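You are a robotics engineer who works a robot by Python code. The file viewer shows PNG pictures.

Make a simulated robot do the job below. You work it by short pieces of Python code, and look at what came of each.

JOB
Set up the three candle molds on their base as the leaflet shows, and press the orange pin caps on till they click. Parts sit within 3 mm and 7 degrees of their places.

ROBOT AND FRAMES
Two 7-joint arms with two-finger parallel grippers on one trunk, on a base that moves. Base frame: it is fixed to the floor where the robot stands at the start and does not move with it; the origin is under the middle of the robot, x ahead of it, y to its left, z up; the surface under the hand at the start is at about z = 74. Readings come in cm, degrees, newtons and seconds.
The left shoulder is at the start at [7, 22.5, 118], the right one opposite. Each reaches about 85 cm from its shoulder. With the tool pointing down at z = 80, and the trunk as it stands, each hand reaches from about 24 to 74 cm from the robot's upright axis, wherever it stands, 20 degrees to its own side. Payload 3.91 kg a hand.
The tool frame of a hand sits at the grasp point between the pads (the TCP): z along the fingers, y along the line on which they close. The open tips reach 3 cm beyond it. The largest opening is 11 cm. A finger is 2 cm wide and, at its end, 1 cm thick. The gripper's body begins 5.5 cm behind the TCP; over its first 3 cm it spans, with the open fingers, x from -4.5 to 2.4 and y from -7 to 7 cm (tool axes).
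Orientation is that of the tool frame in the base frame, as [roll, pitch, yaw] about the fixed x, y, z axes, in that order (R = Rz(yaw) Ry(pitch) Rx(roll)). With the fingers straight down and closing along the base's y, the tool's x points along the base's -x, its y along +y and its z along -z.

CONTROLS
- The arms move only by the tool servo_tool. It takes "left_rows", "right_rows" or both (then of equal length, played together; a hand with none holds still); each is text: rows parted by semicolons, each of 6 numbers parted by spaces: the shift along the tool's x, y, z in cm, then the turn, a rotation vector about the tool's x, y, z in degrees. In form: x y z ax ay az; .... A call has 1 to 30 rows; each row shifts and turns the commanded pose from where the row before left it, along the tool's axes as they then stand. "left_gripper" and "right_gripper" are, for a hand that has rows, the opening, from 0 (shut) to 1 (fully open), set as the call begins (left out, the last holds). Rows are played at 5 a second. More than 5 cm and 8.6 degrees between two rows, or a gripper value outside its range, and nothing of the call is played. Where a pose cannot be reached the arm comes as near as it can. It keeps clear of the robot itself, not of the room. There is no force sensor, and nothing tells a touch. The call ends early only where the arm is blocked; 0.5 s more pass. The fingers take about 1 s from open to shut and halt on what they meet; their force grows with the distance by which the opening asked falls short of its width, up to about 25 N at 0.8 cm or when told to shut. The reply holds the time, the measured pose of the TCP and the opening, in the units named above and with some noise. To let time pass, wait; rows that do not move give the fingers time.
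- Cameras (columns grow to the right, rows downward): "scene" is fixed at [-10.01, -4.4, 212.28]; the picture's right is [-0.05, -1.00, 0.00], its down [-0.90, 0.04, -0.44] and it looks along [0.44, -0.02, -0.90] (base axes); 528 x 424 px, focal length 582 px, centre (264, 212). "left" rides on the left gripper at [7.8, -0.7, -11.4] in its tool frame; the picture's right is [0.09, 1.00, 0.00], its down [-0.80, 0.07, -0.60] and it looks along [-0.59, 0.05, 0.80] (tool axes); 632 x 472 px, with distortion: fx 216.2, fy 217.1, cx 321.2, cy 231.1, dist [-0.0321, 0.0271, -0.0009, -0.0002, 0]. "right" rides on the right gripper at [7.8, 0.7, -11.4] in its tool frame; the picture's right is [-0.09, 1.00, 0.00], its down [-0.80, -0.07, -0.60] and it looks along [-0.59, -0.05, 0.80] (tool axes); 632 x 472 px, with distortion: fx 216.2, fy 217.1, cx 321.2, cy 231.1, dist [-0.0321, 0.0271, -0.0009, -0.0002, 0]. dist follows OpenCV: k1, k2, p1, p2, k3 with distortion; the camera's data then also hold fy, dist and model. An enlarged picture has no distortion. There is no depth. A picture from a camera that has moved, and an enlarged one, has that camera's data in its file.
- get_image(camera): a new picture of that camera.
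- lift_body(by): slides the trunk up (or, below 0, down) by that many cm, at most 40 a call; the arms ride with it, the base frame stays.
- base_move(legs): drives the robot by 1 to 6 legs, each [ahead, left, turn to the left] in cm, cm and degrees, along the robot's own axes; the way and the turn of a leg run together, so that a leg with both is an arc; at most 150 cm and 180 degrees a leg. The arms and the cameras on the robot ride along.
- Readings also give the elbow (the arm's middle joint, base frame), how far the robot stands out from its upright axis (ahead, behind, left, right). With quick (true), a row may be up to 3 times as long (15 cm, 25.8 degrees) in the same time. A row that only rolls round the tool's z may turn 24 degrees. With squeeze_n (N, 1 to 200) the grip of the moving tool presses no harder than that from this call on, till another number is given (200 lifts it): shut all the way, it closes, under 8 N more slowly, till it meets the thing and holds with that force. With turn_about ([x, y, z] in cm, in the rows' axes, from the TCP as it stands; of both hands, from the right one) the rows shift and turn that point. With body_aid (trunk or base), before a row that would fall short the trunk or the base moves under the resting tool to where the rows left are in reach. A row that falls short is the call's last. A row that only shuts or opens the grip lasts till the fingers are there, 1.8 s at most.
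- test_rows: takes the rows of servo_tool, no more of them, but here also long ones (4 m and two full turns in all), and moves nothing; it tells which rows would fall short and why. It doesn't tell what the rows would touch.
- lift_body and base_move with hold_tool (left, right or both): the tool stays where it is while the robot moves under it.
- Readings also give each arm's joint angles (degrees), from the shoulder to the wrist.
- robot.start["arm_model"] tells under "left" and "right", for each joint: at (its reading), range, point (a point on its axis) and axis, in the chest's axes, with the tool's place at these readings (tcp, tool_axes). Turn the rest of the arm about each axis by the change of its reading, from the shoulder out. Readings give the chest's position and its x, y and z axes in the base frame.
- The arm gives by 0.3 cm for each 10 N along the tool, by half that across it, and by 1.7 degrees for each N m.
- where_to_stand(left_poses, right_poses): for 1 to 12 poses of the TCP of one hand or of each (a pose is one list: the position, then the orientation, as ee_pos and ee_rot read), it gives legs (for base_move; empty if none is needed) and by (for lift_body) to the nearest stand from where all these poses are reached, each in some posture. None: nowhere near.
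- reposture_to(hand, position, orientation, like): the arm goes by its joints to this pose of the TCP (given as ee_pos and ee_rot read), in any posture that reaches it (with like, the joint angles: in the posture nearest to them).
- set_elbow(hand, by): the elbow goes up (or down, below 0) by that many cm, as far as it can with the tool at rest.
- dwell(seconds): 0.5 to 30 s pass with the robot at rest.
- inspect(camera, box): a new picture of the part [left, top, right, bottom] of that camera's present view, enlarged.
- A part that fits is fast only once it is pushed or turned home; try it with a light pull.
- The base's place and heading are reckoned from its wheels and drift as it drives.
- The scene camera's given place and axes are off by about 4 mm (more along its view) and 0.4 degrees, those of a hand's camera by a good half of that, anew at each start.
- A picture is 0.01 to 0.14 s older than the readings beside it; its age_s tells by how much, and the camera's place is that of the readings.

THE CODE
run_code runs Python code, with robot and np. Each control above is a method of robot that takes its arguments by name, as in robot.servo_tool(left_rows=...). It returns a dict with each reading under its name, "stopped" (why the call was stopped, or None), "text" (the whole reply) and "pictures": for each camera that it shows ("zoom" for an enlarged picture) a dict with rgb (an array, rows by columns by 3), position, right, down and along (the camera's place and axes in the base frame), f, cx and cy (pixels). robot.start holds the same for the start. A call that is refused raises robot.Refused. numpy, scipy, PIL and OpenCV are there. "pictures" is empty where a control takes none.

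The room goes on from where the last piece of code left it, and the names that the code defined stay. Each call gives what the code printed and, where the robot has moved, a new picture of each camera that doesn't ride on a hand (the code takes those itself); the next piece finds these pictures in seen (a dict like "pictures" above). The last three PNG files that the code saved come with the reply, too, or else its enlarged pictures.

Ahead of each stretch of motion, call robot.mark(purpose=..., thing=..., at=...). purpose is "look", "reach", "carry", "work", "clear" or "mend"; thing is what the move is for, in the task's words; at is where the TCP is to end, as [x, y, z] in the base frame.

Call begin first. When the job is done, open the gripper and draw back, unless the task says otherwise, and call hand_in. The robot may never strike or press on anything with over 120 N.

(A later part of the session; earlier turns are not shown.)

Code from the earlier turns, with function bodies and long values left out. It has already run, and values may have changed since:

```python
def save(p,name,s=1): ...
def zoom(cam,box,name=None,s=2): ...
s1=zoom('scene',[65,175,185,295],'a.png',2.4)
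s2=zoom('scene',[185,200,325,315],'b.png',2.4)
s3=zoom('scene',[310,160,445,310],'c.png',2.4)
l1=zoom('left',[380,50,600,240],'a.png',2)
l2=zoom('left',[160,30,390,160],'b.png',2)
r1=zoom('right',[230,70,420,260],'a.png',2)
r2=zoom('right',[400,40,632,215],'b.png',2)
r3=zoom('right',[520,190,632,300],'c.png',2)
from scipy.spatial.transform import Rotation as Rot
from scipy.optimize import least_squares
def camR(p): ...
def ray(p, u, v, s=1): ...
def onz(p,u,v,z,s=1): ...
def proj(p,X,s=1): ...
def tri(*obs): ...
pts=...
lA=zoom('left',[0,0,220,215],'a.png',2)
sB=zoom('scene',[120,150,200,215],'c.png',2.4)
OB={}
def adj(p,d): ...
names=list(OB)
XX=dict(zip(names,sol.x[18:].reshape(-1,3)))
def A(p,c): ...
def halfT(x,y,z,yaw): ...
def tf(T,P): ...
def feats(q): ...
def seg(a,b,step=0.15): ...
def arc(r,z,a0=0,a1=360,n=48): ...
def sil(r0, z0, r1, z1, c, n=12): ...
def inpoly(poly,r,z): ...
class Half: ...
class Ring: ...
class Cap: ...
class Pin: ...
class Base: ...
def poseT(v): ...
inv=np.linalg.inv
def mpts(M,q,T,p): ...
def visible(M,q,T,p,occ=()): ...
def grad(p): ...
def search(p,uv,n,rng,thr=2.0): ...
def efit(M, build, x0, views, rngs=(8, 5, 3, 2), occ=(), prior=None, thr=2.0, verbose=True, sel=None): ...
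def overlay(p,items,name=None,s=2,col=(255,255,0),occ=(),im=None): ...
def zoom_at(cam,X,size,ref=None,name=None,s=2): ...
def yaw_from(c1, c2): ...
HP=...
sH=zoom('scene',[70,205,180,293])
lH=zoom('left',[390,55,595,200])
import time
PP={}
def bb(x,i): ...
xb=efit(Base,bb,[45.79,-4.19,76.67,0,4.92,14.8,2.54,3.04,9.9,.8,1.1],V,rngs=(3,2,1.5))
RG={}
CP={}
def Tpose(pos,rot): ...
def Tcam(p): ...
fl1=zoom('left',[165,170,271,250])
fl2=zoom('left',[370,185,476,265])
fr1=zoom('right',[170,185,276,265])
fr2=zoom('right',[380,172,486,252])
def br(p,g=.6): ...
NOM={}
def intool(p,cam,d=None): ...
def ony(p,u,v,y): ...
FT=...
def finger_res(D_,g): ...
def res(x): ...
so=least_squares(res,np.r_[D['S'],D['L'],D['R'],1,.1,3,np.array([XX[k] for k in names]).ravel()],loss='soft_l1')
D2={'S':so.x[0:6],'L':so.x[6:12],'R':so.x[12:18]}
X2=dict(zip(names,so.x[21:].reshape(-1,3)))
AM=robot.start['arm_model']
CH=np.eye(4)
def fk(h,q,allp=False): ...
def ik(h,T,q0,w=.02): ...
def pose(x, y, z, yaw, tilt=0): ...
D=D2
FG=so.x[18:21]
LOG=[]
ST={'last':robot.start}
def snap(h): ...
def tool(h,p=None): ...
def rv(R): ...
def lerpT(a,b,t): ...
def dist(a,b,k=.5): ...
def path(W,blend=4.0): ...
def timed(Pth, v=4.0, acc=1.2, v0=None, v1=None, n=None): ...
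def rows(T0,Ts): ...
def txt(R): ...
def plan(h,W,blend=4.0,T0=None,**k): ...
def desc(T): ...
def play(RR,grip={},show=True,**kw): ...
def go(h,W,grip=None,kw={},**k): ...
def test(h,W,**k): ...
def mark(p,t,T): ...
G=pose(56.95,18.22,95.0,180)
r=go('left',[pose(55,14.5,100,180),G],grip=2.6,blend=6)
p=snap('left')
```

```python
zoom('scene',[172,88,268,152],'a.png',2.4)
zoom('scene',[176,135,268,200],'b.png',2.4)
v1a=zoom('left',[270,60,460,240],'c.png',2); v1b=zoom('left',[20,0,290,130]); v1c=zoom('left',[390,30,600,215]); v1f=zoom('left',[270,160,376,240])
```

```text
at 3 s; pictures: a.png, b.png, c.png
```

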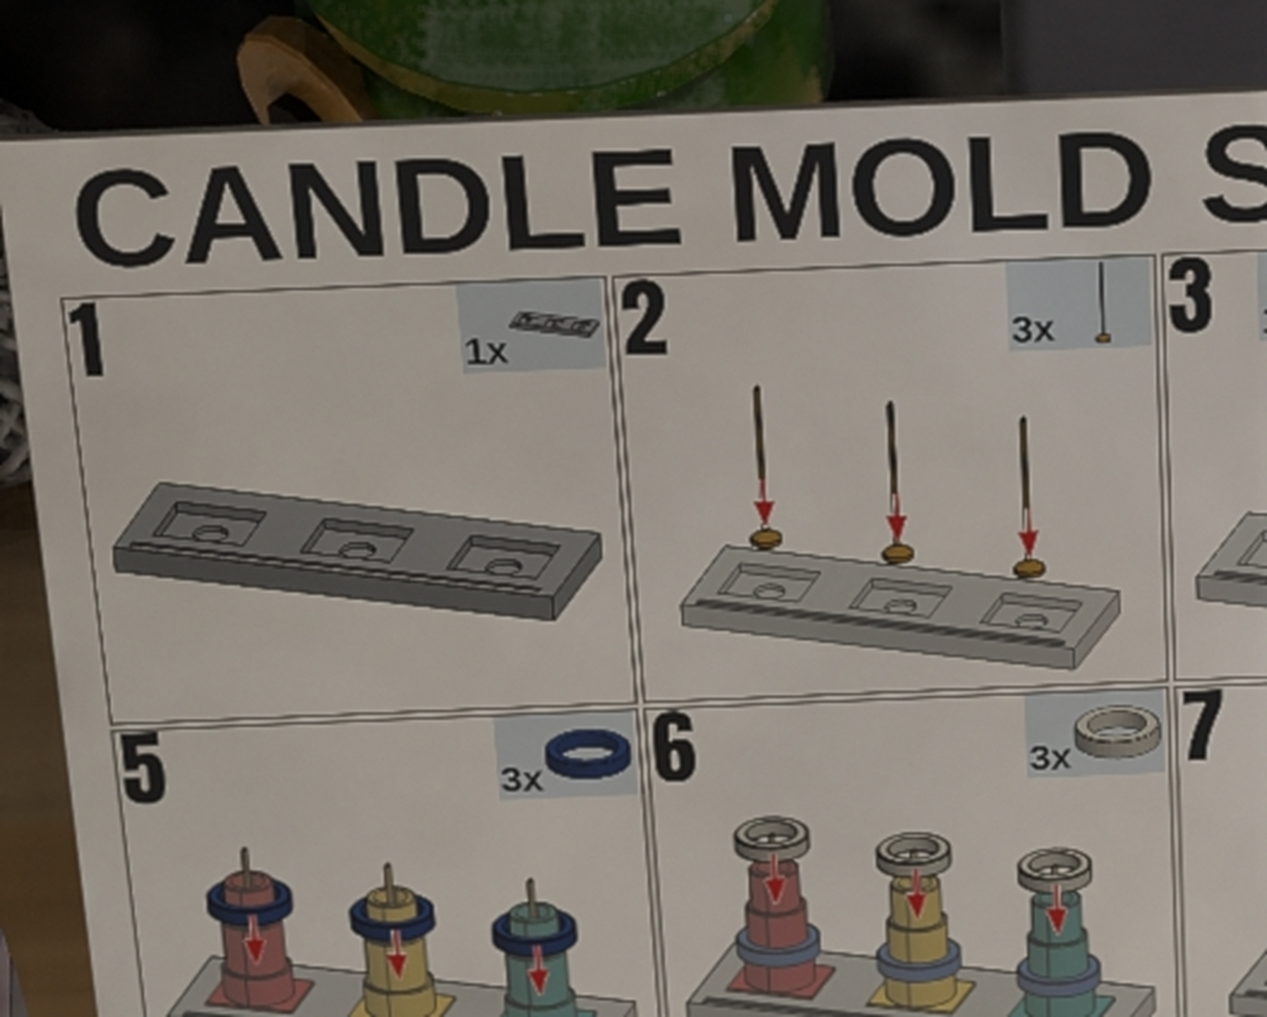

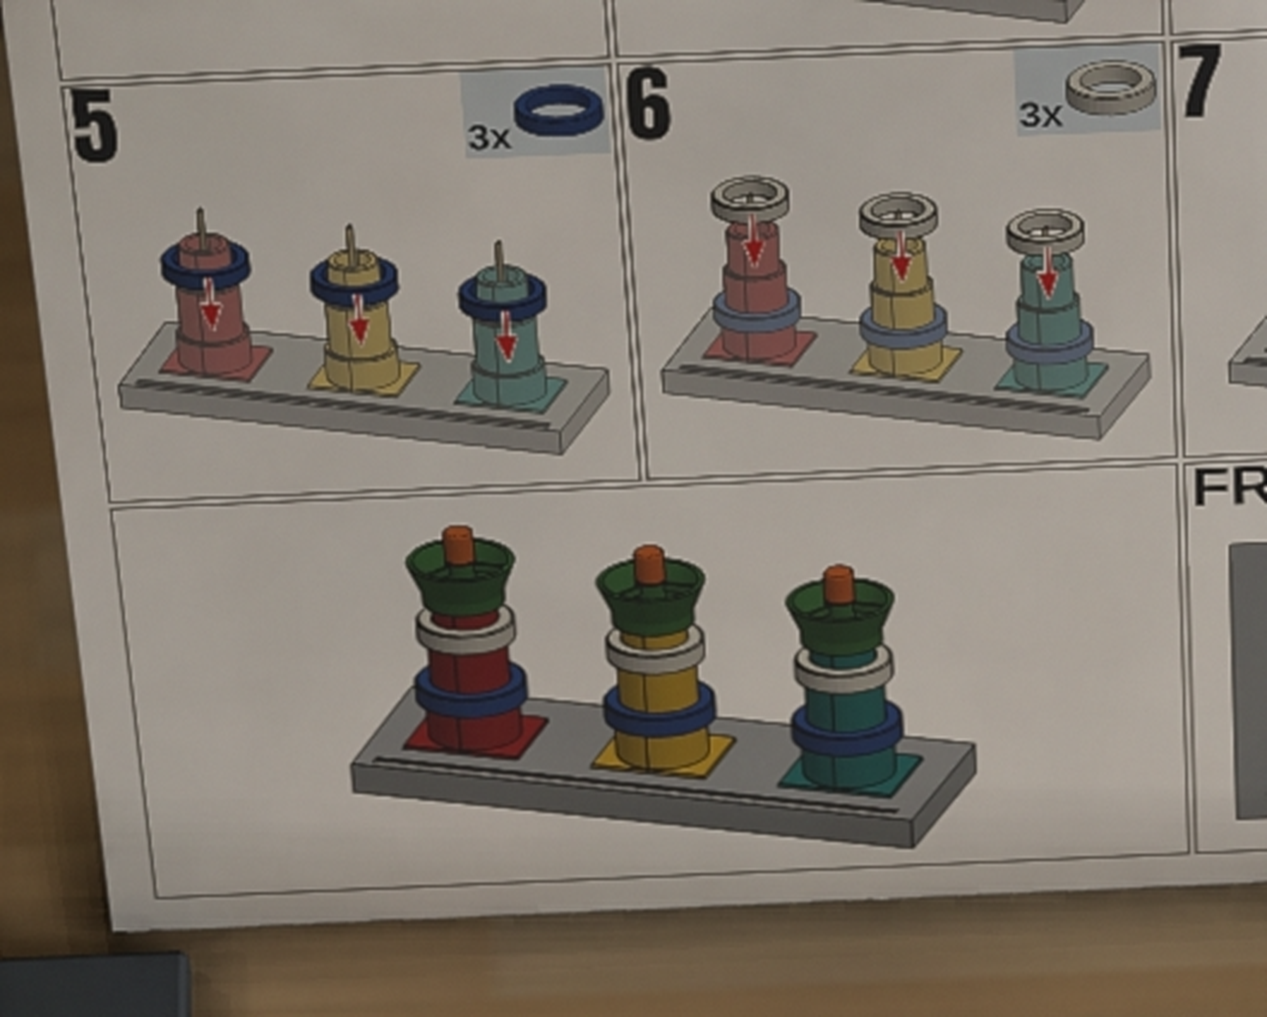

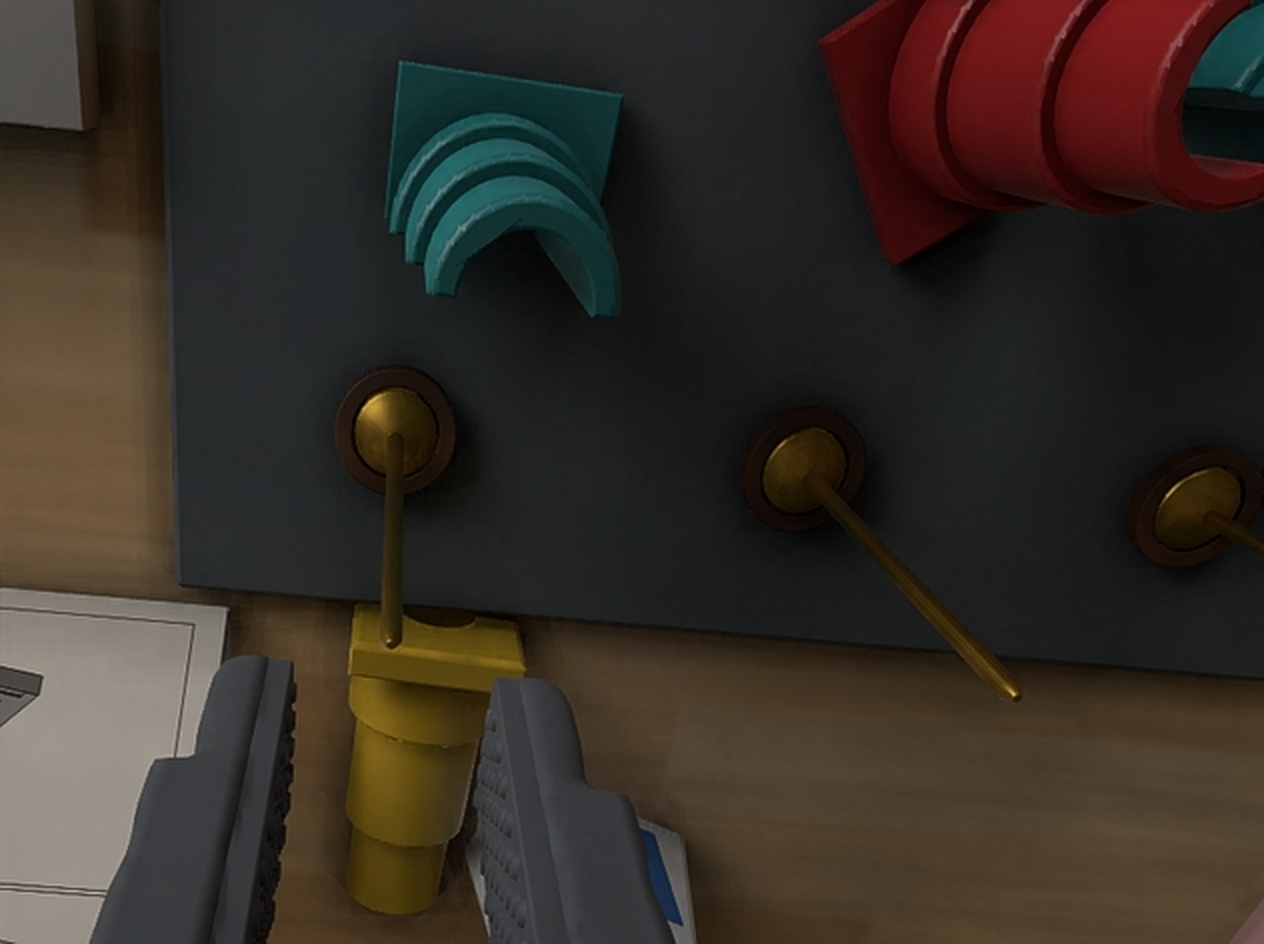

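```python
Pin.dim=dict(rf=1.03,hf=.45,r=.18,h=13.35)
BLUE=dict(ro=2.76,ri=2.01,h=1.1); WHITE=dict(ro=2.43,ri=1.66,h=1.1); Cap.dim=dict(r=.748,h=1.71)
class Rod(Pin):
    @staticmethod
    def edges(q,c): return sil(q['r'],q['hf']+.8,q['r'],q['h']-.8,c,40)
def remap(x): # old frame -> present frame, rough
    return [x[0]+.24+(x[0]-46)*.008,x[1]+.0082*(x[1]+2.4),x[2]-.34]
OBJ={'base':[Base,Base.dim,np.r_[remap(xb),xb[3]]]}
for k in HP: OBJ[k]=[Half,Half.dim,np.r_[remap(HP[k]),HP[k][3]]]
for k in ('blue1',): OBJ[k]=[Ring,BLUE,np.r_[remap(RG[k]),0]]
for k in ('white1','white2','white3'): OBJ[k]=[Ring,WHITE,np.r_[remap(RG[k]),0]]
for k in ('cap1','cap3'): OBJ[k]=[Cap,Cap.dim,np.r_[remap(CP[k]),0]]
SC={'s':1.008}
VIEWS=[('S',s2,0,['base','white3']),('S',sH,0,['redA','redB','tealA']),('S',s3,0,['white1','white2','white3','cap1','cap3']),
       ('L',l2,1,['base']),('L',lH,1,['redA','redB','tealA']),('L',lA,1,['white1','white2','blue1','cap1','cap3']),
       ('R',r2,2,['base','white3','yelA']),('R',r1,2,['white1','blue1','cap1','cap3']),
       ('L',v1a,3,['tealA']),('L',v1b,3,['base']),('L',v1c,3,['redB'])]
NU={}
def sT(x,s): T=halfT(*x); T[:3,:3]*=s; return T
def calib(rngs=(4,2.5,1.5),sig=(.03,.04)):
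    global D,FG
    on=sorted({o for v in VIEWS for o in v[3]}); gs=sorted({v[2] for v in VIEWS if v[0]!='S'})
    x=np.r_[D['S'],D['L'],D['R'],FG,SC['s'],np.concatenate([OBJ[o][2] for o in on]),np.concatenate([NU.get(g,np.zeros(6)) for g in gs])]
    io={o:22+4*i for i,o in enumerate(on)}; ig={g:22+4*len(on)+6*i for i,g in enumerate(gs)}; ic={'S':0,'L':6,'R':12}
    def cam(x,c,p,g): return adj(p,x[ic[c]:ic[c]+6]+(x[ig[g]:ig[g]+6] if c!='S' else 0))
    for rng in rngs:
        data=[]
        for c,p0,g,os_ in VIEWS:
            grad(p0); p=cam(x,c,p0,g)
            for o in os_:
                M,q,_=OBJ[o]; T=sT(x[io[o]:io[o]+4],x[21]); P,Tn,_=mpts(M,q,T,p); ok=visible(M,q,T,p); P=P[ok];Tn=Tn[ok]
                uv=proj(p,tf(T,P)); u2=proj(p,tf(T,P+Tn*.02))-uv; u2/=np.linalg.norm(u2,axis=1,keepdims=True)+1e-12; n=np.stack([u2[:,1],-u2[:,0]],1)
                H,W=p0['rgb'].shape[:2]; ok=(uv[:,0]>4)&(uv[:,0]<W-4)&(uv[:,1]>4)&(uv[:,1]<H-4); P=P[ok];uv=uv[ok];n=n[ok]
                if len(P)<5: continue
                t,good,gi=search(p0,uv,n,rng); data.append((c,p0,g,o,P[good],(uv+n*t[:,None])[good],n[good],np.clip(gi[good]/8,.3,1)))
        def blk(x,d):
            c,p0,g,o,P,tg,n,w=d; return ((proj(cam(x,c,p0,g),tf(sT(x[io[o]:io[o]+4],x[21]),P))-tg)*n).sum(1)*w
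        def pri(x):
            D_={k:x[i:i+6] for k,i in ic.items()}
            r=list(D_['S']/[.4,.4,.8,.4,.4,.4])+list(D_['L']/[.2,.2,.2,.22,.22,.22])+list(D_['R']/[.2,.2,.2,.22,.22,.22])+finger_res(D_,x[18:21])
            for g in gs: r+=list(x[ig[g]:ig[g]+6]/np.repeat(sig,3))
            for o in on: r.append((x[io[o]+3]-OBJ[o][2][3])/20)
            return np.array(r)
        for it in range(4):
            Hh=np.zeros((len(x),len(x))); b=np.zeros(len(x))
            for d in data:
                c,p0,g,o=d[:4]; cols=list(range(ic[c],ic[c]+6))+[21]+list(range(io[o],io[o]+4)); r0=blk(x,d); J=[]
                for j in cols: y=x.copy(); y[j]+=1e-4; J.append((blk(y,d)-r0)/1e-4)
                if c!='S': J+=J[:6]; cols+=list(range(ig[g],ig[g]+6))
                J=np.array(J).T; w=1/(1+(r0/max(.6,rng/4))**2)/ (0.5**2) /12
                Hh[np.ix_(cols,cols)]+=J.T@(J*w[:,None]); b[cols]+=J.T@(r0*w)
            r0=pri(x); J=np.array([(pri(x+1e-4*np.eye(len(x))[j])-r0)/1e-4 for j in range(len(x))]).T
            Hh+=J.T@J; b+=J.T@r0; x=x-np.linalg.solve(Hh+1e-6*np.eye(len(x)),b)
    C=np.sqrt(np.diag(np.linalg.inv(Hh)))
    D={k:x[i:i+6] for k,i in ic.items()}; FG=x[18:21]; SC['s']=x[21]
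    for o in on: OBJ[o][2]=x[io[o]:io[o]+4]
    for g in gs: NU[g]=x[ig[g]:ig[g]+6]
    for k,i in ic.items(): print(k,D[k],'+-',C[i:i+6])
    print('FG',FG,'scale',SC['s'],C[21]); print('base',OBJ['base'][2],C[io['base']:io['base']+4])
    print('med',[(d[2],d[3],round(float(np.median(abs(blk(x,d)))),2)) for d in data]); print('nuis max',np.abs(np.array([NU[g] for g in gs])).max(0))
t0=time.time(); calib(); print(time.time()-t0)
for o in OBJ: print(o,OBJ[o][2])
print(NU); print([inv(a)@b for h,a,b in LOG])
save(v1f,'a.png',2)
```

```text
S [-0.066  0.014 -0.412  0.329 -0.151  0.026] +- [0.2   0.202 0.152 0.077 0.076 0.049]
L [ 0.15   0.062  0.074 -0.107  0.127 -0.028] +- [0.021 0.051 0.106 0.053 0.06  0.049]
R [-0.257  0.064  0.075 -0.077 -0.281 -0.001] +- [0.024 0.054 0.105 0.084 0.069 0.051]
FG [0.977 0.118 2.993] scale 1.0107227718096137 0.0010619922134219768
base [46.117 -4.195 76.252 -0.049] [0.058 0.025 0.117 0.054]
med [(0, 'base', 0.3), (0, 'white3', 0.33), (0, 'redA', 0.73), (0, 'redB', 0.71), (0, 'tealA', 0.83), (0, 'white1', 0.28), (0, 'white2', 0.26), (0, 'white3', 0.33), (0, 'cap1', 0.22), (0, 'cap3', 0.3), (1, 'base', 0.25), (1, 'redA', 0.47), (1, 'redB', 0.62), (1, 'tealA', 0.55), (1, 'white1', 0.3), (1, 'white2', 0.31), (1, 'blue1', 0.43), (1, 'cap1', 0.33), (1, 'cap3', 0.28), (2, 'base', 0.26), (2, 'white3', 0.52), (2, 'yelA', 0.58), (2, 'white1', 0.43), (2, 'blue1', 0.31), (2, 'cap1', 0.31), (2, 'cap3', 0.22), (3, 'tealA', 0.35), (3, 'base', 0.44), (3, 'redB', 0.53)]
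nuis max [0.011 0.042 0.007 0.034 0.012 0.043]
6.834502935409546
base [46.117 -4.195 76.252 -0.049]
redA [ 42.333  26.791  75.149 152.194]
yelA [ 35.6    -3.632  74.446 172.689]
redB [ 48.351  30.709  75.231 -54.622]
tealA [ 52.296  20.072  75.227 179.223]
tealB [ 48.593  36.765  75.269 167.329]
blue1 [ 48.408 -31.576  74.992   2.687]
white1 [ 57.302 -25.177  74.99    1.141]
white2 [ 66.695 -33.274  74.168   1.137]
white3 [ 33.726 -16.779  74.215   2.581]
cap1 [ 44.299 -25.696  74.939  -2.993]
cap3 [ 47.199 -42.402  74.91   -2.401]
{1: array([ 0.011,  0.026,  0.004, -0.029, -0.002,  0.043]), 2: array([-0.008,  0.018,  0.004, -0.011, -0.012,  0.004]), 3: array([-0.001, -0.042, -0.007,  0.034,  0.006, -0.005])}
[array([[  0.086,  -0.802,  -0.591,   7.75 ],
       [  0.996,   0.07 ,   0.05 ,  -0.73 ],
       [  0.001,  -0.593,   0.805, -11.465],
       [  0.   ,   0.   ,   0.   ,   1.   ]])]
at 3 s; pictures: a.png
```

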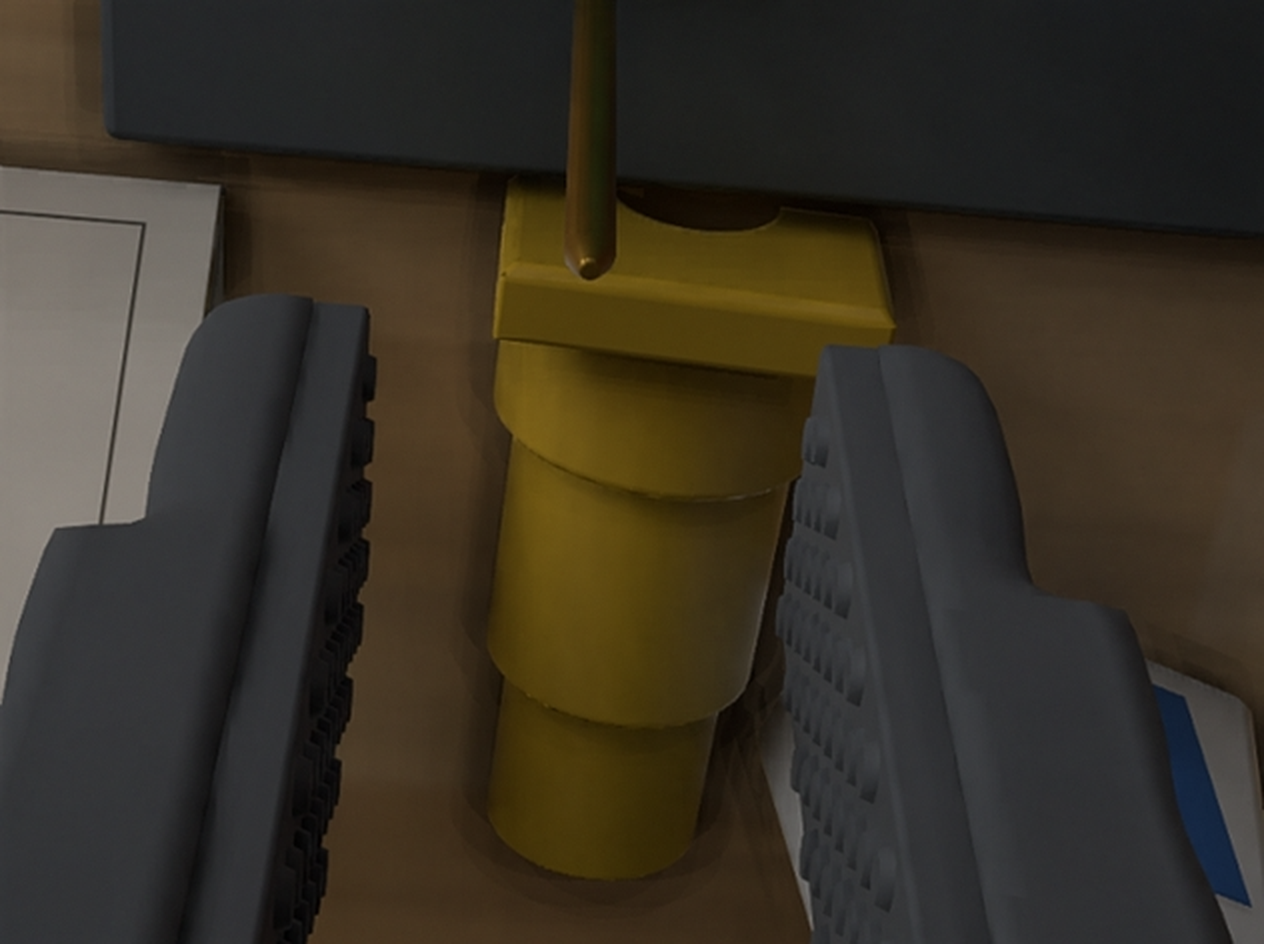

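```python
FT['left']+=[(v1f,369/2,307/2,1,-1,2.6),(v1f,822/2,346/2,1,1,2.6)]
def scale_all():
    s=SC['s']
    for d in (Base.dim,Half.dim,BLUE,WHITE,Cap.dim,Pin.dim):
        for k in d: d[k]*=s
    SC['s']=1.0
calib((2,1.5)); scale_all(); print(np.round(finger_res(D,FG),1)); print(Half.dim,Base.dim)
def raw(q,c,d):  # undo an old adjustment
    R=camR(q)@Rot.from_rotvec(np.radians(d[3:])).as_matrix().T; p=dict(q); p['position']=q['position']-R@d[:3]; p['right'],p['down'],p['along']=R.T; return p
def B(p,c,g=None): return adj(p,D[c]+(NU[g] if g in NU else 0))
sP2=zoom('scene',[70,185,180,240])
for k,y in (('pin1',18.25),('pin2',29.25),('pin3',40.25)):
    V=[B(sP2,'S'),B(l1,'L',1),B(v1a if k!='pin3' else v1c,'L',3)]+([B(r3,'R',2)] if k=='pin1' else [])
    x=efit(Pin,lambda x,i:(dict(rf=x[3],hf=.45,r=x[4],h=13.0),halfT(x[0],x[1],x[2],0),V[i]),[57.1,y,75.25,1.03,.18],V,rngs=(4,2,1.5)); print(k,x); PP[k]=x
print('tip',tri((B(v1f,'L',3),587,264,2),(B(sB,'S'),605,669,2.4)), tri((B(v1a,'L',3),1015,694,2),(B(l1,'L',1),671,865,2),(B(s1,'S'),529,170,2.4)))
items=[(Pin,dict(rf=x[3],hf=.45,r=x[4],h=13.0),halfT(*x[:3],0)) for x in PP.values()]+[(Half,Half.dim,halfT(*OBJ['tealA'][2]))]
overlay(B(v1a,'L',3),items,'a.png')
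```

```text
S [-0.092  0.033 -0.35   0.349 -0.139  0.022] +- [0.201 0.202 0.14  0.078 0.077 0.049]
L [ 0.155  0.053  0.133 -0.154  0.115 -0.043] +- [0.019 0.051 0.078 0.052 0.059 0.048]
R [-0.254  0.054  0.137 -0.125 -0.289 -0.004] +- [0.024 0.054 0.077 0.084 0.069 0.051]
FG [0.972 0.088 2.965] scale 1.0109722768351384 0.0010518381179661495
base [46.178 -4.201 76.198 -0.047] [0.037 0.025 0.102 0.054]
med [(0, 'base', 0.29), (0, 'white3', 0.37), (0, 'redA', 0.73), (0, 'redB', 0.75), (0, 'tealA', 0.78), (0, 'white1', 0.28), (0, 'white2', 0.26), (0, 'white3', 0.35), (0, 'cap1', 0.25), (0, 'cap3', 0.28), (1, 'base', 0.25), (1, 'redA', 0.43), (1, 'redB', 0.67), (1, 'tealA', 0.49), (1, 'white1', 0.26), (1, 'white2', 0.26), (1, 'blue1', 0.46), (1, 'cap1', 0.26), (1, 'cap3', 0.25), (2, 'base', 0.27), (2, 'white3', 0.53), (2, 'yelA', 0.54), (2, 'white1', 0.46), (2, 'blue1', 0.28), (2, 'cap1', 0.26), (2, 'cap3', 0.25), (3, 'tealA', 0.29), (3, 'base', 0.47), (3, 'redB', 0.49)]
nuis max [0.012 0.04  0.01  0.028 0.012 0.047]
[ 0.1  0.1 -0.1  2.5 -0.1 -0.1 -0.1 -1.9 -0.2  0.1  0.4 -0.3  0.1  0.4 -0.1 -0.4 -0.2 -0.2  0.2 -0.1 -0.6 -0.2 -0.3]
{'d': np.float64(2.9823682166636583), 'w': np.float64(2.4667723554777377), 't': np.float64(0.8289972670048134), 'r1': np.float64(2.2847973456474127), 'h1': np.float64(3.235111285872443), 'r2': np.float64(1.951176494291817), 'h2': np.float64(7.177903165529482), 'r3': np.float64(1.5973361973995186), 'h3': np.float64(10.31191722371841), 'ri': np.float64(1.0716306134452467), 'rt': np.float64(1.1525083955920576)} {'a': np.float64(4.973146175739881), 'b': np.float64(15.010256345201876), 'pa': np.float64(2.5515152405599677), 'pb': np.float64(3.0639686477389896), 'sp': np.float64(10.002906618658036), 'dp': np.float64(0.8448226091956248), 'rr': np.float64(1.1299594569767606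)}
fit n [131, 114, 132, 85] med 0.53
pin1 [57.167 18.277 75.079  1.079  0.184]
fit n [134, 130, 135] med 0.25
pin2 [57.171 29.233 75.014  1.068  0.183]
fit n [113, 133, 133] med 0.36
pin3 [57.204 40.232 75.083  1.082  0.179]
tip (array([57.29 , 18.286, 88.36 ]), array([0.024, 0.024])) (array([57.099, 29.162, 88.615]), array([0.026, 0.022, 0.006]))
at 3 s; pictures: a.png
```

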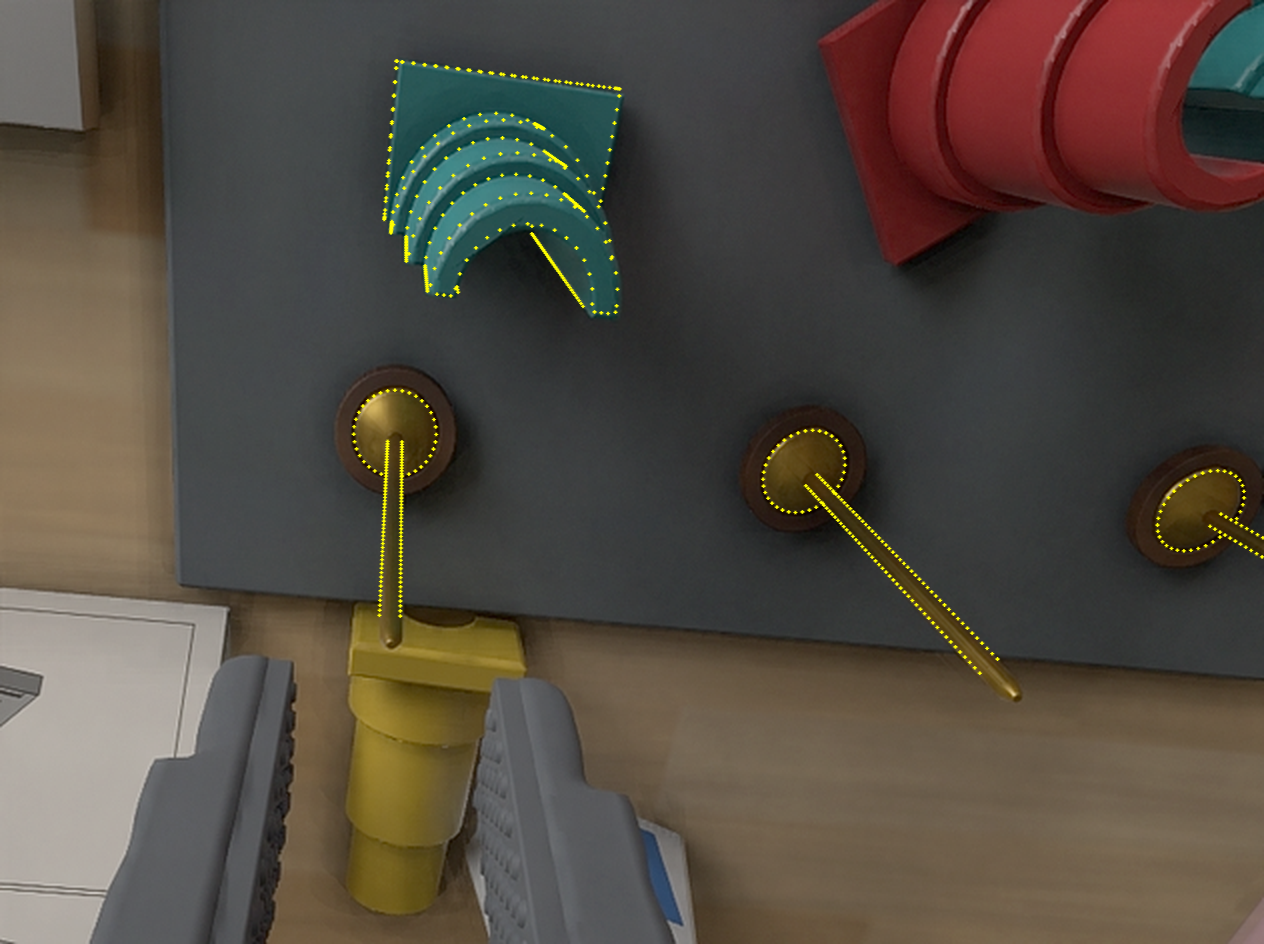

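```python
def grip(h,w,n=1,**kw): return play({h:[np.zeros(6)]*n},{h:w},**kw)
G=pose(57.18,18.27,88.6,180)
mark('reach','pin',G)
go('left',[G],v=2.5,acc=.8)
p=zoom('left',[270,110,376,250],'a.png')
q=B(p,'L'); overlay(q,[(Pin,Pin.dim,halfT(57.18,18.27,75.1,0))],'a.png')
print(tf(inv(tool('left')),[[57.18,18.27,88.6],[57.18,18.27,75.1]]))
```

```text
t 4.7 n 6 left [57.238 18.329 88.494] yaw 179.99 zaxis [ 0.002  0.007 -1.   ] grip 2.6 q [107.4, 24.9, -125.6, 78.1, -65.5, 20.7, 142.8]
[[ 0.058 -0.058 -0.106]
 [ 0.091 -0.154 13.393]]
at 5 s; pictures: scene, a.png
```

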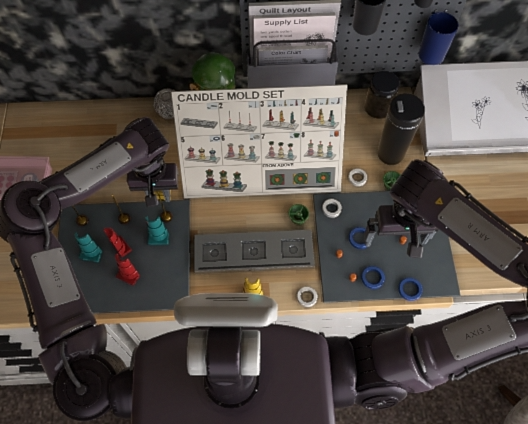

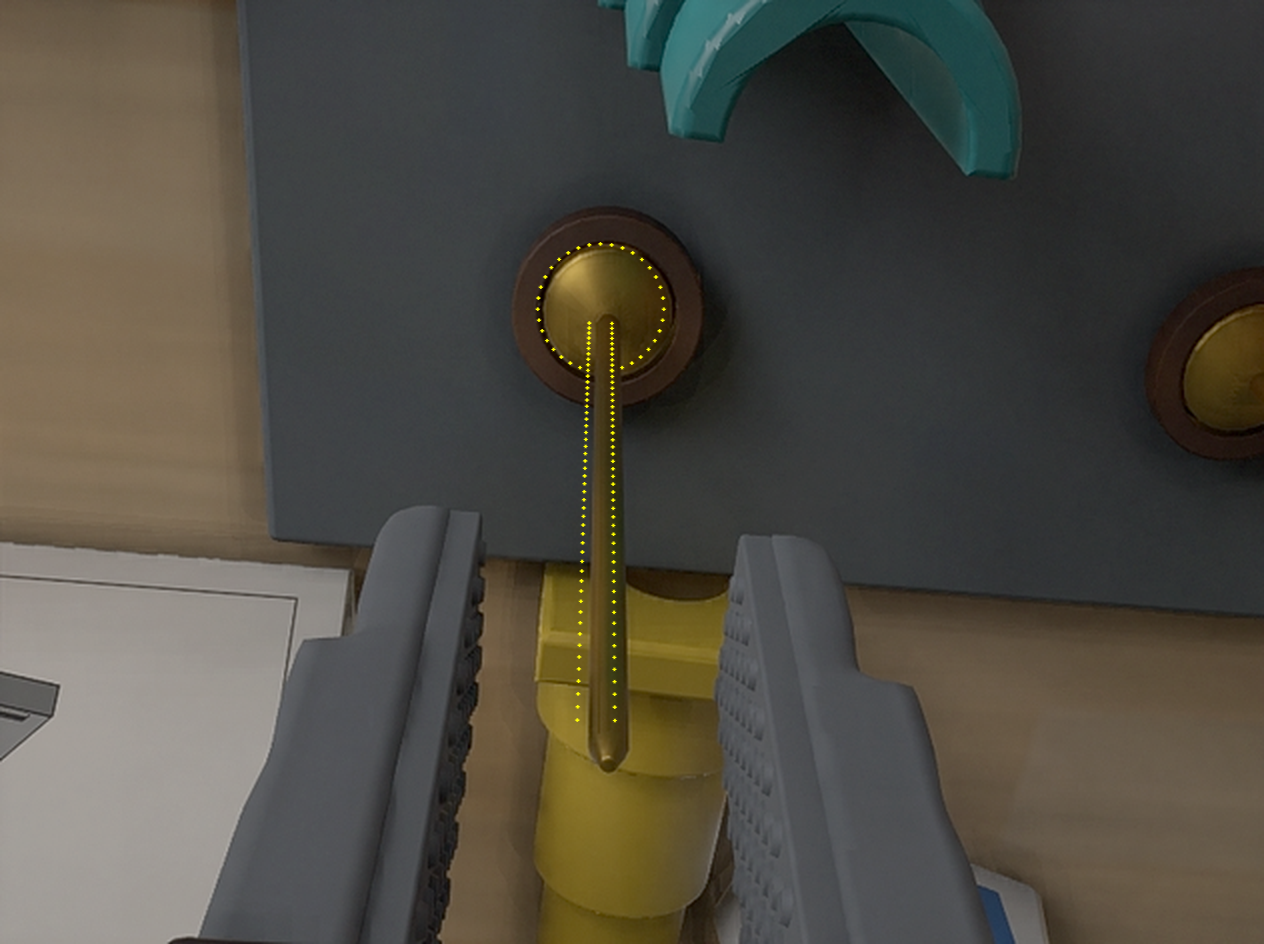

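```python
v2a=p
r=grip('left',0)
T1=tool('left'); pa=zoom('left',[270,110,376,250])
bx=OBJ['base'][2]; TB=halfT(*bx)
POCK={k:tf(TB,[0,s*Base.dim['sp'],-Base.dim['dp']])[0] for k,s in (('red',1),('yellow',0),('teal',-1))}; print(POCK)
H=pose(*POCK['teal'][:2],88.5+1.9,145)
mark('carry','pin',H)
go('left',[pose(57.18,18.27,93,180),pose(50,-9,93,150),H],blend=[2.5,5],v0=(1.0,.8))
save(snap('left'),'l.png',2)
p=zoom('left',[250,90,390,230],'a.png')
```

```text
t 5.7 n 1 left [57.188 18.37  88.487] yaw 179.98 zaxis [ 0.002  0.007 -1.   ] grip 0.29 q [107.4, 24.9, -125.5, 78.2, -65.6, 20.6, 142.8]
{'red': array([46.186,  5.802, 75.353]), 'yellow': array([46.178, -4.201, 75.353]), 'teal': array([ 46.169, -14.204,  75.353])}
t 8.7 n 13 left [ 46.142 -14.342  90.56 ] yaw 145.30 zaxis [-0.002 -0.007 -1.   ] grip 0.29 q [106.5, -17.2, -114.5, 67.1, -67.6, 25.6, 141.5]
at 9 s; pictures: scene, l.png, a.png
```

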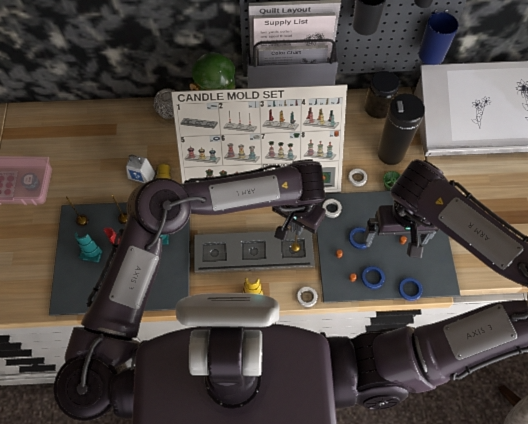

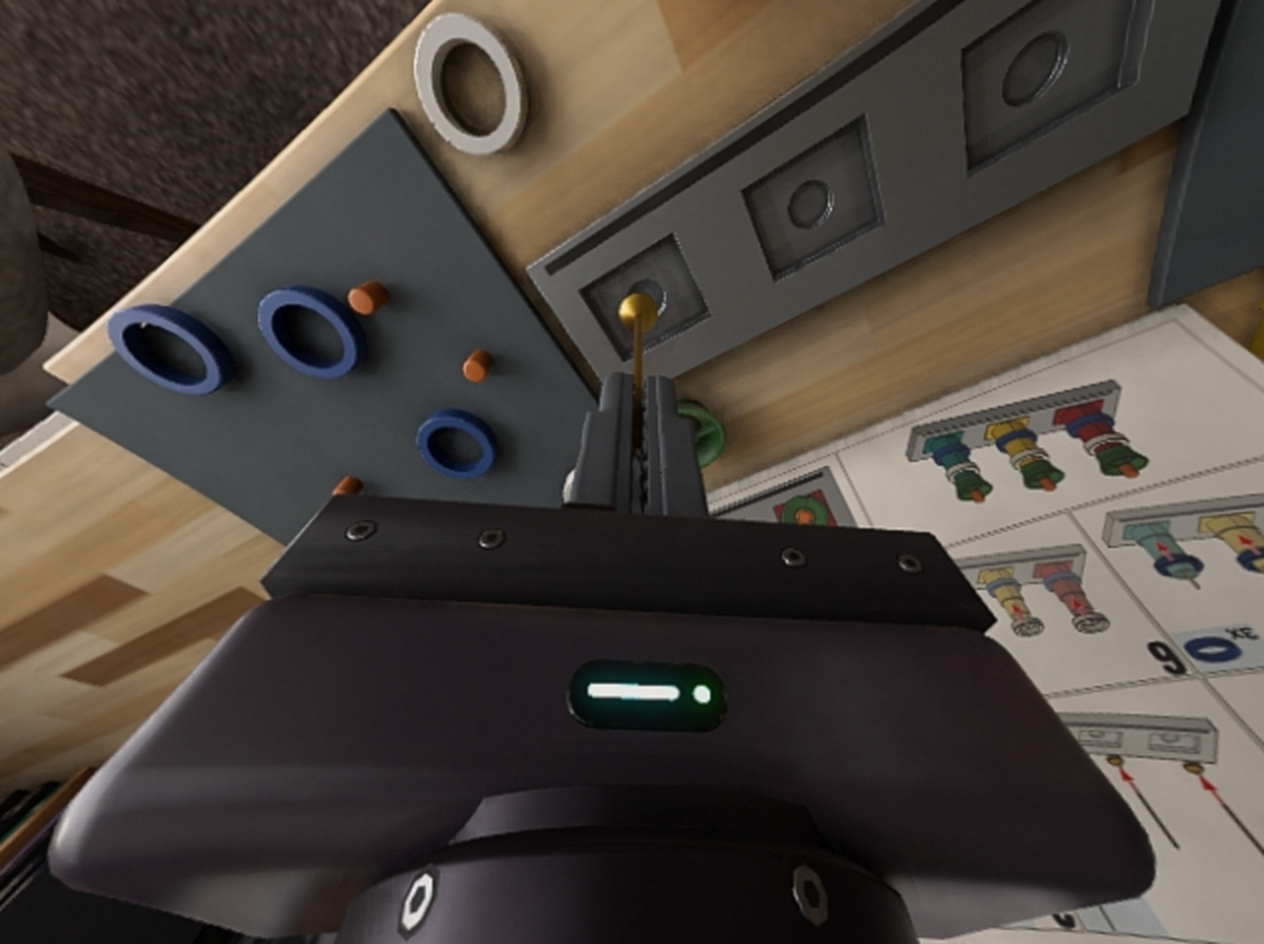

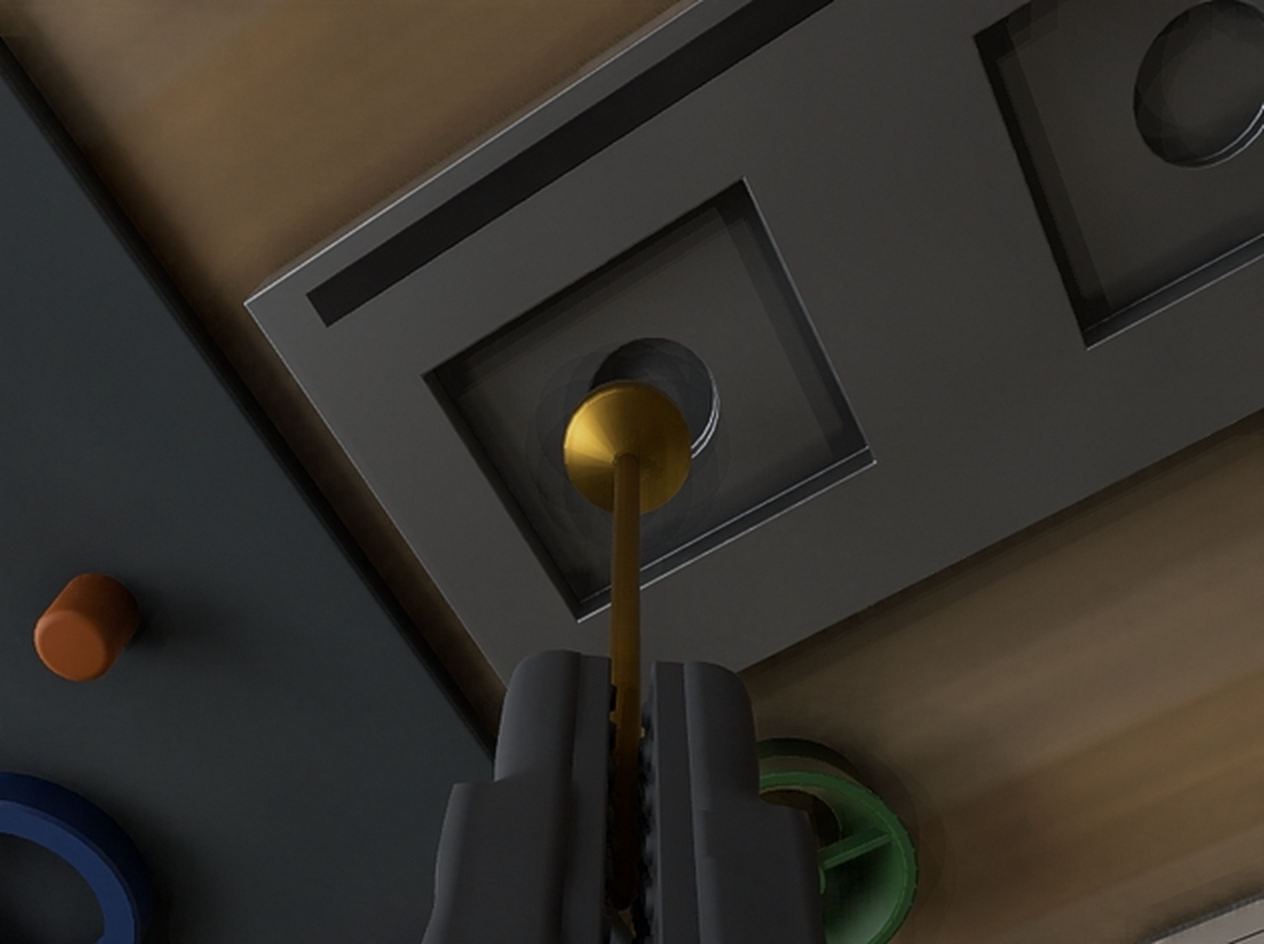

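```python
v3a=p; v3b=zoom('left',[250,0,620,200]); v3c=zoom('left',[40,0,300,260])
VIEWS+=[('L',v3a,5,['base']),('L',v3b,5,['base']),('L',v3c,5,['white3','blue1','cap1']),('L',v2a,4,['tealA'])]
calib((4,2,1.5),sig=(.04,.06)); print(NU)
rz=zoom('right',[410,110,516,215]); sz=zoom('scene',[255,205,343,275])
def locate(p0,c,objs,occ=(),rngs=(4,2,1.5),sig=(.06,.1),d0=None):
    # refine the camera place on known things
    grad(p0); d=np.zeros(6) if d0 is None else d0
    for rng in rngs:
        p=adj(p0,D[c]+d); PW=[];TG=[];N=[];WW=[]
        for o in objs:
            M,q,T=o if not isinstance(o,str) else (OBJ[o][0],OBJ[o][1],halfT(*OBJ[o][2]))
            P,Tn,_=mpts(M,q,T,p); ok=visible(M,q,T,p,occ); P=P[ok];Tn=Tn[ok]
            if len(P)<3: continue
            uv=proj(p,tf(T,P)); u2=proj(p,tf(T,P+Tn*.02))-uv; u2/=np.linalg.norm(u2,axis=1,keepdims=True)+1e-12; n=np.stack([u2[:,1],-u2[:,0]],1)
            H,W=p0['rgb'].shape[:2]; ok=(uv[:,0]>4)&(uv[:,0]<W-4)&(uv[:,1]>4)&(uv[:,1]<H-4); P=P[ok];uv=uv[ok];n=n[ok]
            if len(P)<3: continue
            t,g,gi=search(p0,uv,n,rng); PW.append(tf(T,P[g])); TG.append((uv+n*t[:,None])[g]); N.append(n[g]); WW.append(np.clip(gi[g]/8,.3,1))
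        PW,TG,N,WW=[np.concatenate(a) for a in (PW,TG,N,WW)]
        s=least_squares(lambda d:np.r_[((proj(adj(p0,D[c]+d),PW)-TG)*N).sum(1)*WW,d/np.repeat(sig,3)*.6],d,loss='cauchy',f_scale=max(.6,rng/4)); d=s.x
    print('loc',c,d,len(PW),'med',round(float(np.median(abs(s.fun))),2))
    q=adj(p0,D[c]+d); q['nu']=d; return q
Pin.dim.update(rf=1.05,hf=.4,r=.18,h=13.45)
V=[locate(v3a,'L',['base']),locate(rz,'R',['base']),locate(sz,'S',['base'])]
x=efit(Pin,lambda x,i:(dict(Pin.dim,rf=x[5]),poseT(np.r_[x[:5],0]),V[i]),[46.1,-14.4,77.2,0,0,1.05],V,rngs=(8,4,2,1.5)); print(x, x[:3]-POCK['teal'])
it=[(Pin,dict(Pin.dim,rf=x[5]),poseT(np.r_[x[:5],0])),(Base,Base.dim,halfT(*OBJ['base'][2]))]
for v,n,s in zip(V,'abc',(2,2,2.4)): overlay(v,it,n+'.png',s)
```

```text
S [-0.1    0.014 -0.315  0.353 -0.151  0.025] +- [0.196 0.2   0.143 0.077 0.075 0.048]
L [ 0.156  0.051  0.154 -0.164  0.11  -0.076] +- [0.017 0.051 0.077 0.052 0.053 0.048]
R [-0.255  0.055  0.155 -0.123 -0.279  0.002] +- [0.026 0.055 0.076 0.092 0.076 0.058]
FG [0.97  0.081 2.959] scale 0.9999285833036682 0.0010896545439202981
base [46.218 -4.157 76.182 -0.046] [0.034 0.024 0.099 0.052]
med [(0, 'base', 0.27), (0, 'white3', 0.37), (0, 'redA', 0.75), (0, 'redB', 0.73), (0, 'tealA', 0.68), (0, 'white1', 0.26), (0, 'white2', 0.24), (0, 'white3', 0.32), (0, 'cap1', 0.21), (0, 'cap3', 0.41), (1, 'base', 0.25), (1, 'redA', 0.35), (1, 'redB', 0.55), (1, 'tealA', 0.53), (1, 'white1', 0.25), (1, 'white2', 0.3), (1, 'blue1', 0.44), (1, 'cap1', 0.3), (1, 'cap3', 0.22), (2, 'base', 0.26), (2, 'white3', 0.47), (2, 'yelA', 0.53), (2, 'white1', 0.43), (2, 'blue1', 0.38), (2, 'cap1', 0.32), (2, 'cap3', 0.22), (3, 'tealA', 0.31), (3, 'base', 0.47), (3, 'redB', 0.56), (5, 'base', 0.25), (5, 'base', 0.25), (5, 'white3', 0.44), (5, 'blue1',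 0.3), (5, 'cap1', 0.31), (4, 'tealA', 0.26)]
nuis max [0.055 0.036 0.017 0.05  0.046 0.087]
{1: array([ 0.038,  0.036,  0.009, -0.05 ,  0.012,  0.087]), 2: array([ 0.012,  0.024,  0.013, -0.024, -0.008,  0.012]), 3: array([ 0.026, -0.033,  0.006,  0.022,  0.039,  0.01 ]), 4: array([-0.014, -0.021, -0.017,  0.025, -0.009, -0.011]), 5: array([-0.055,  0.021,  0.009, -0.011, -0.046, -0.022])}
loc L [ 0.099  0.041  0.011  0.03  -0.335 -0.188] 213 med 0.23
loc R [ 0.259  0.325 -0.266  0.313 -0.488 -0.102] 298 med 0.3
loc S [-0.002  0.013 -0.423  0.01  -0.005 -0.012] 218 med 0.26
fit n [133, 106, 121] med 0.48
[ 46.165 -14.59   76.969  -0.955   0.267   1.068] [-0.005 -0.387  1.616]
at 9 s; pictures: a.png, b.png, c.png
```

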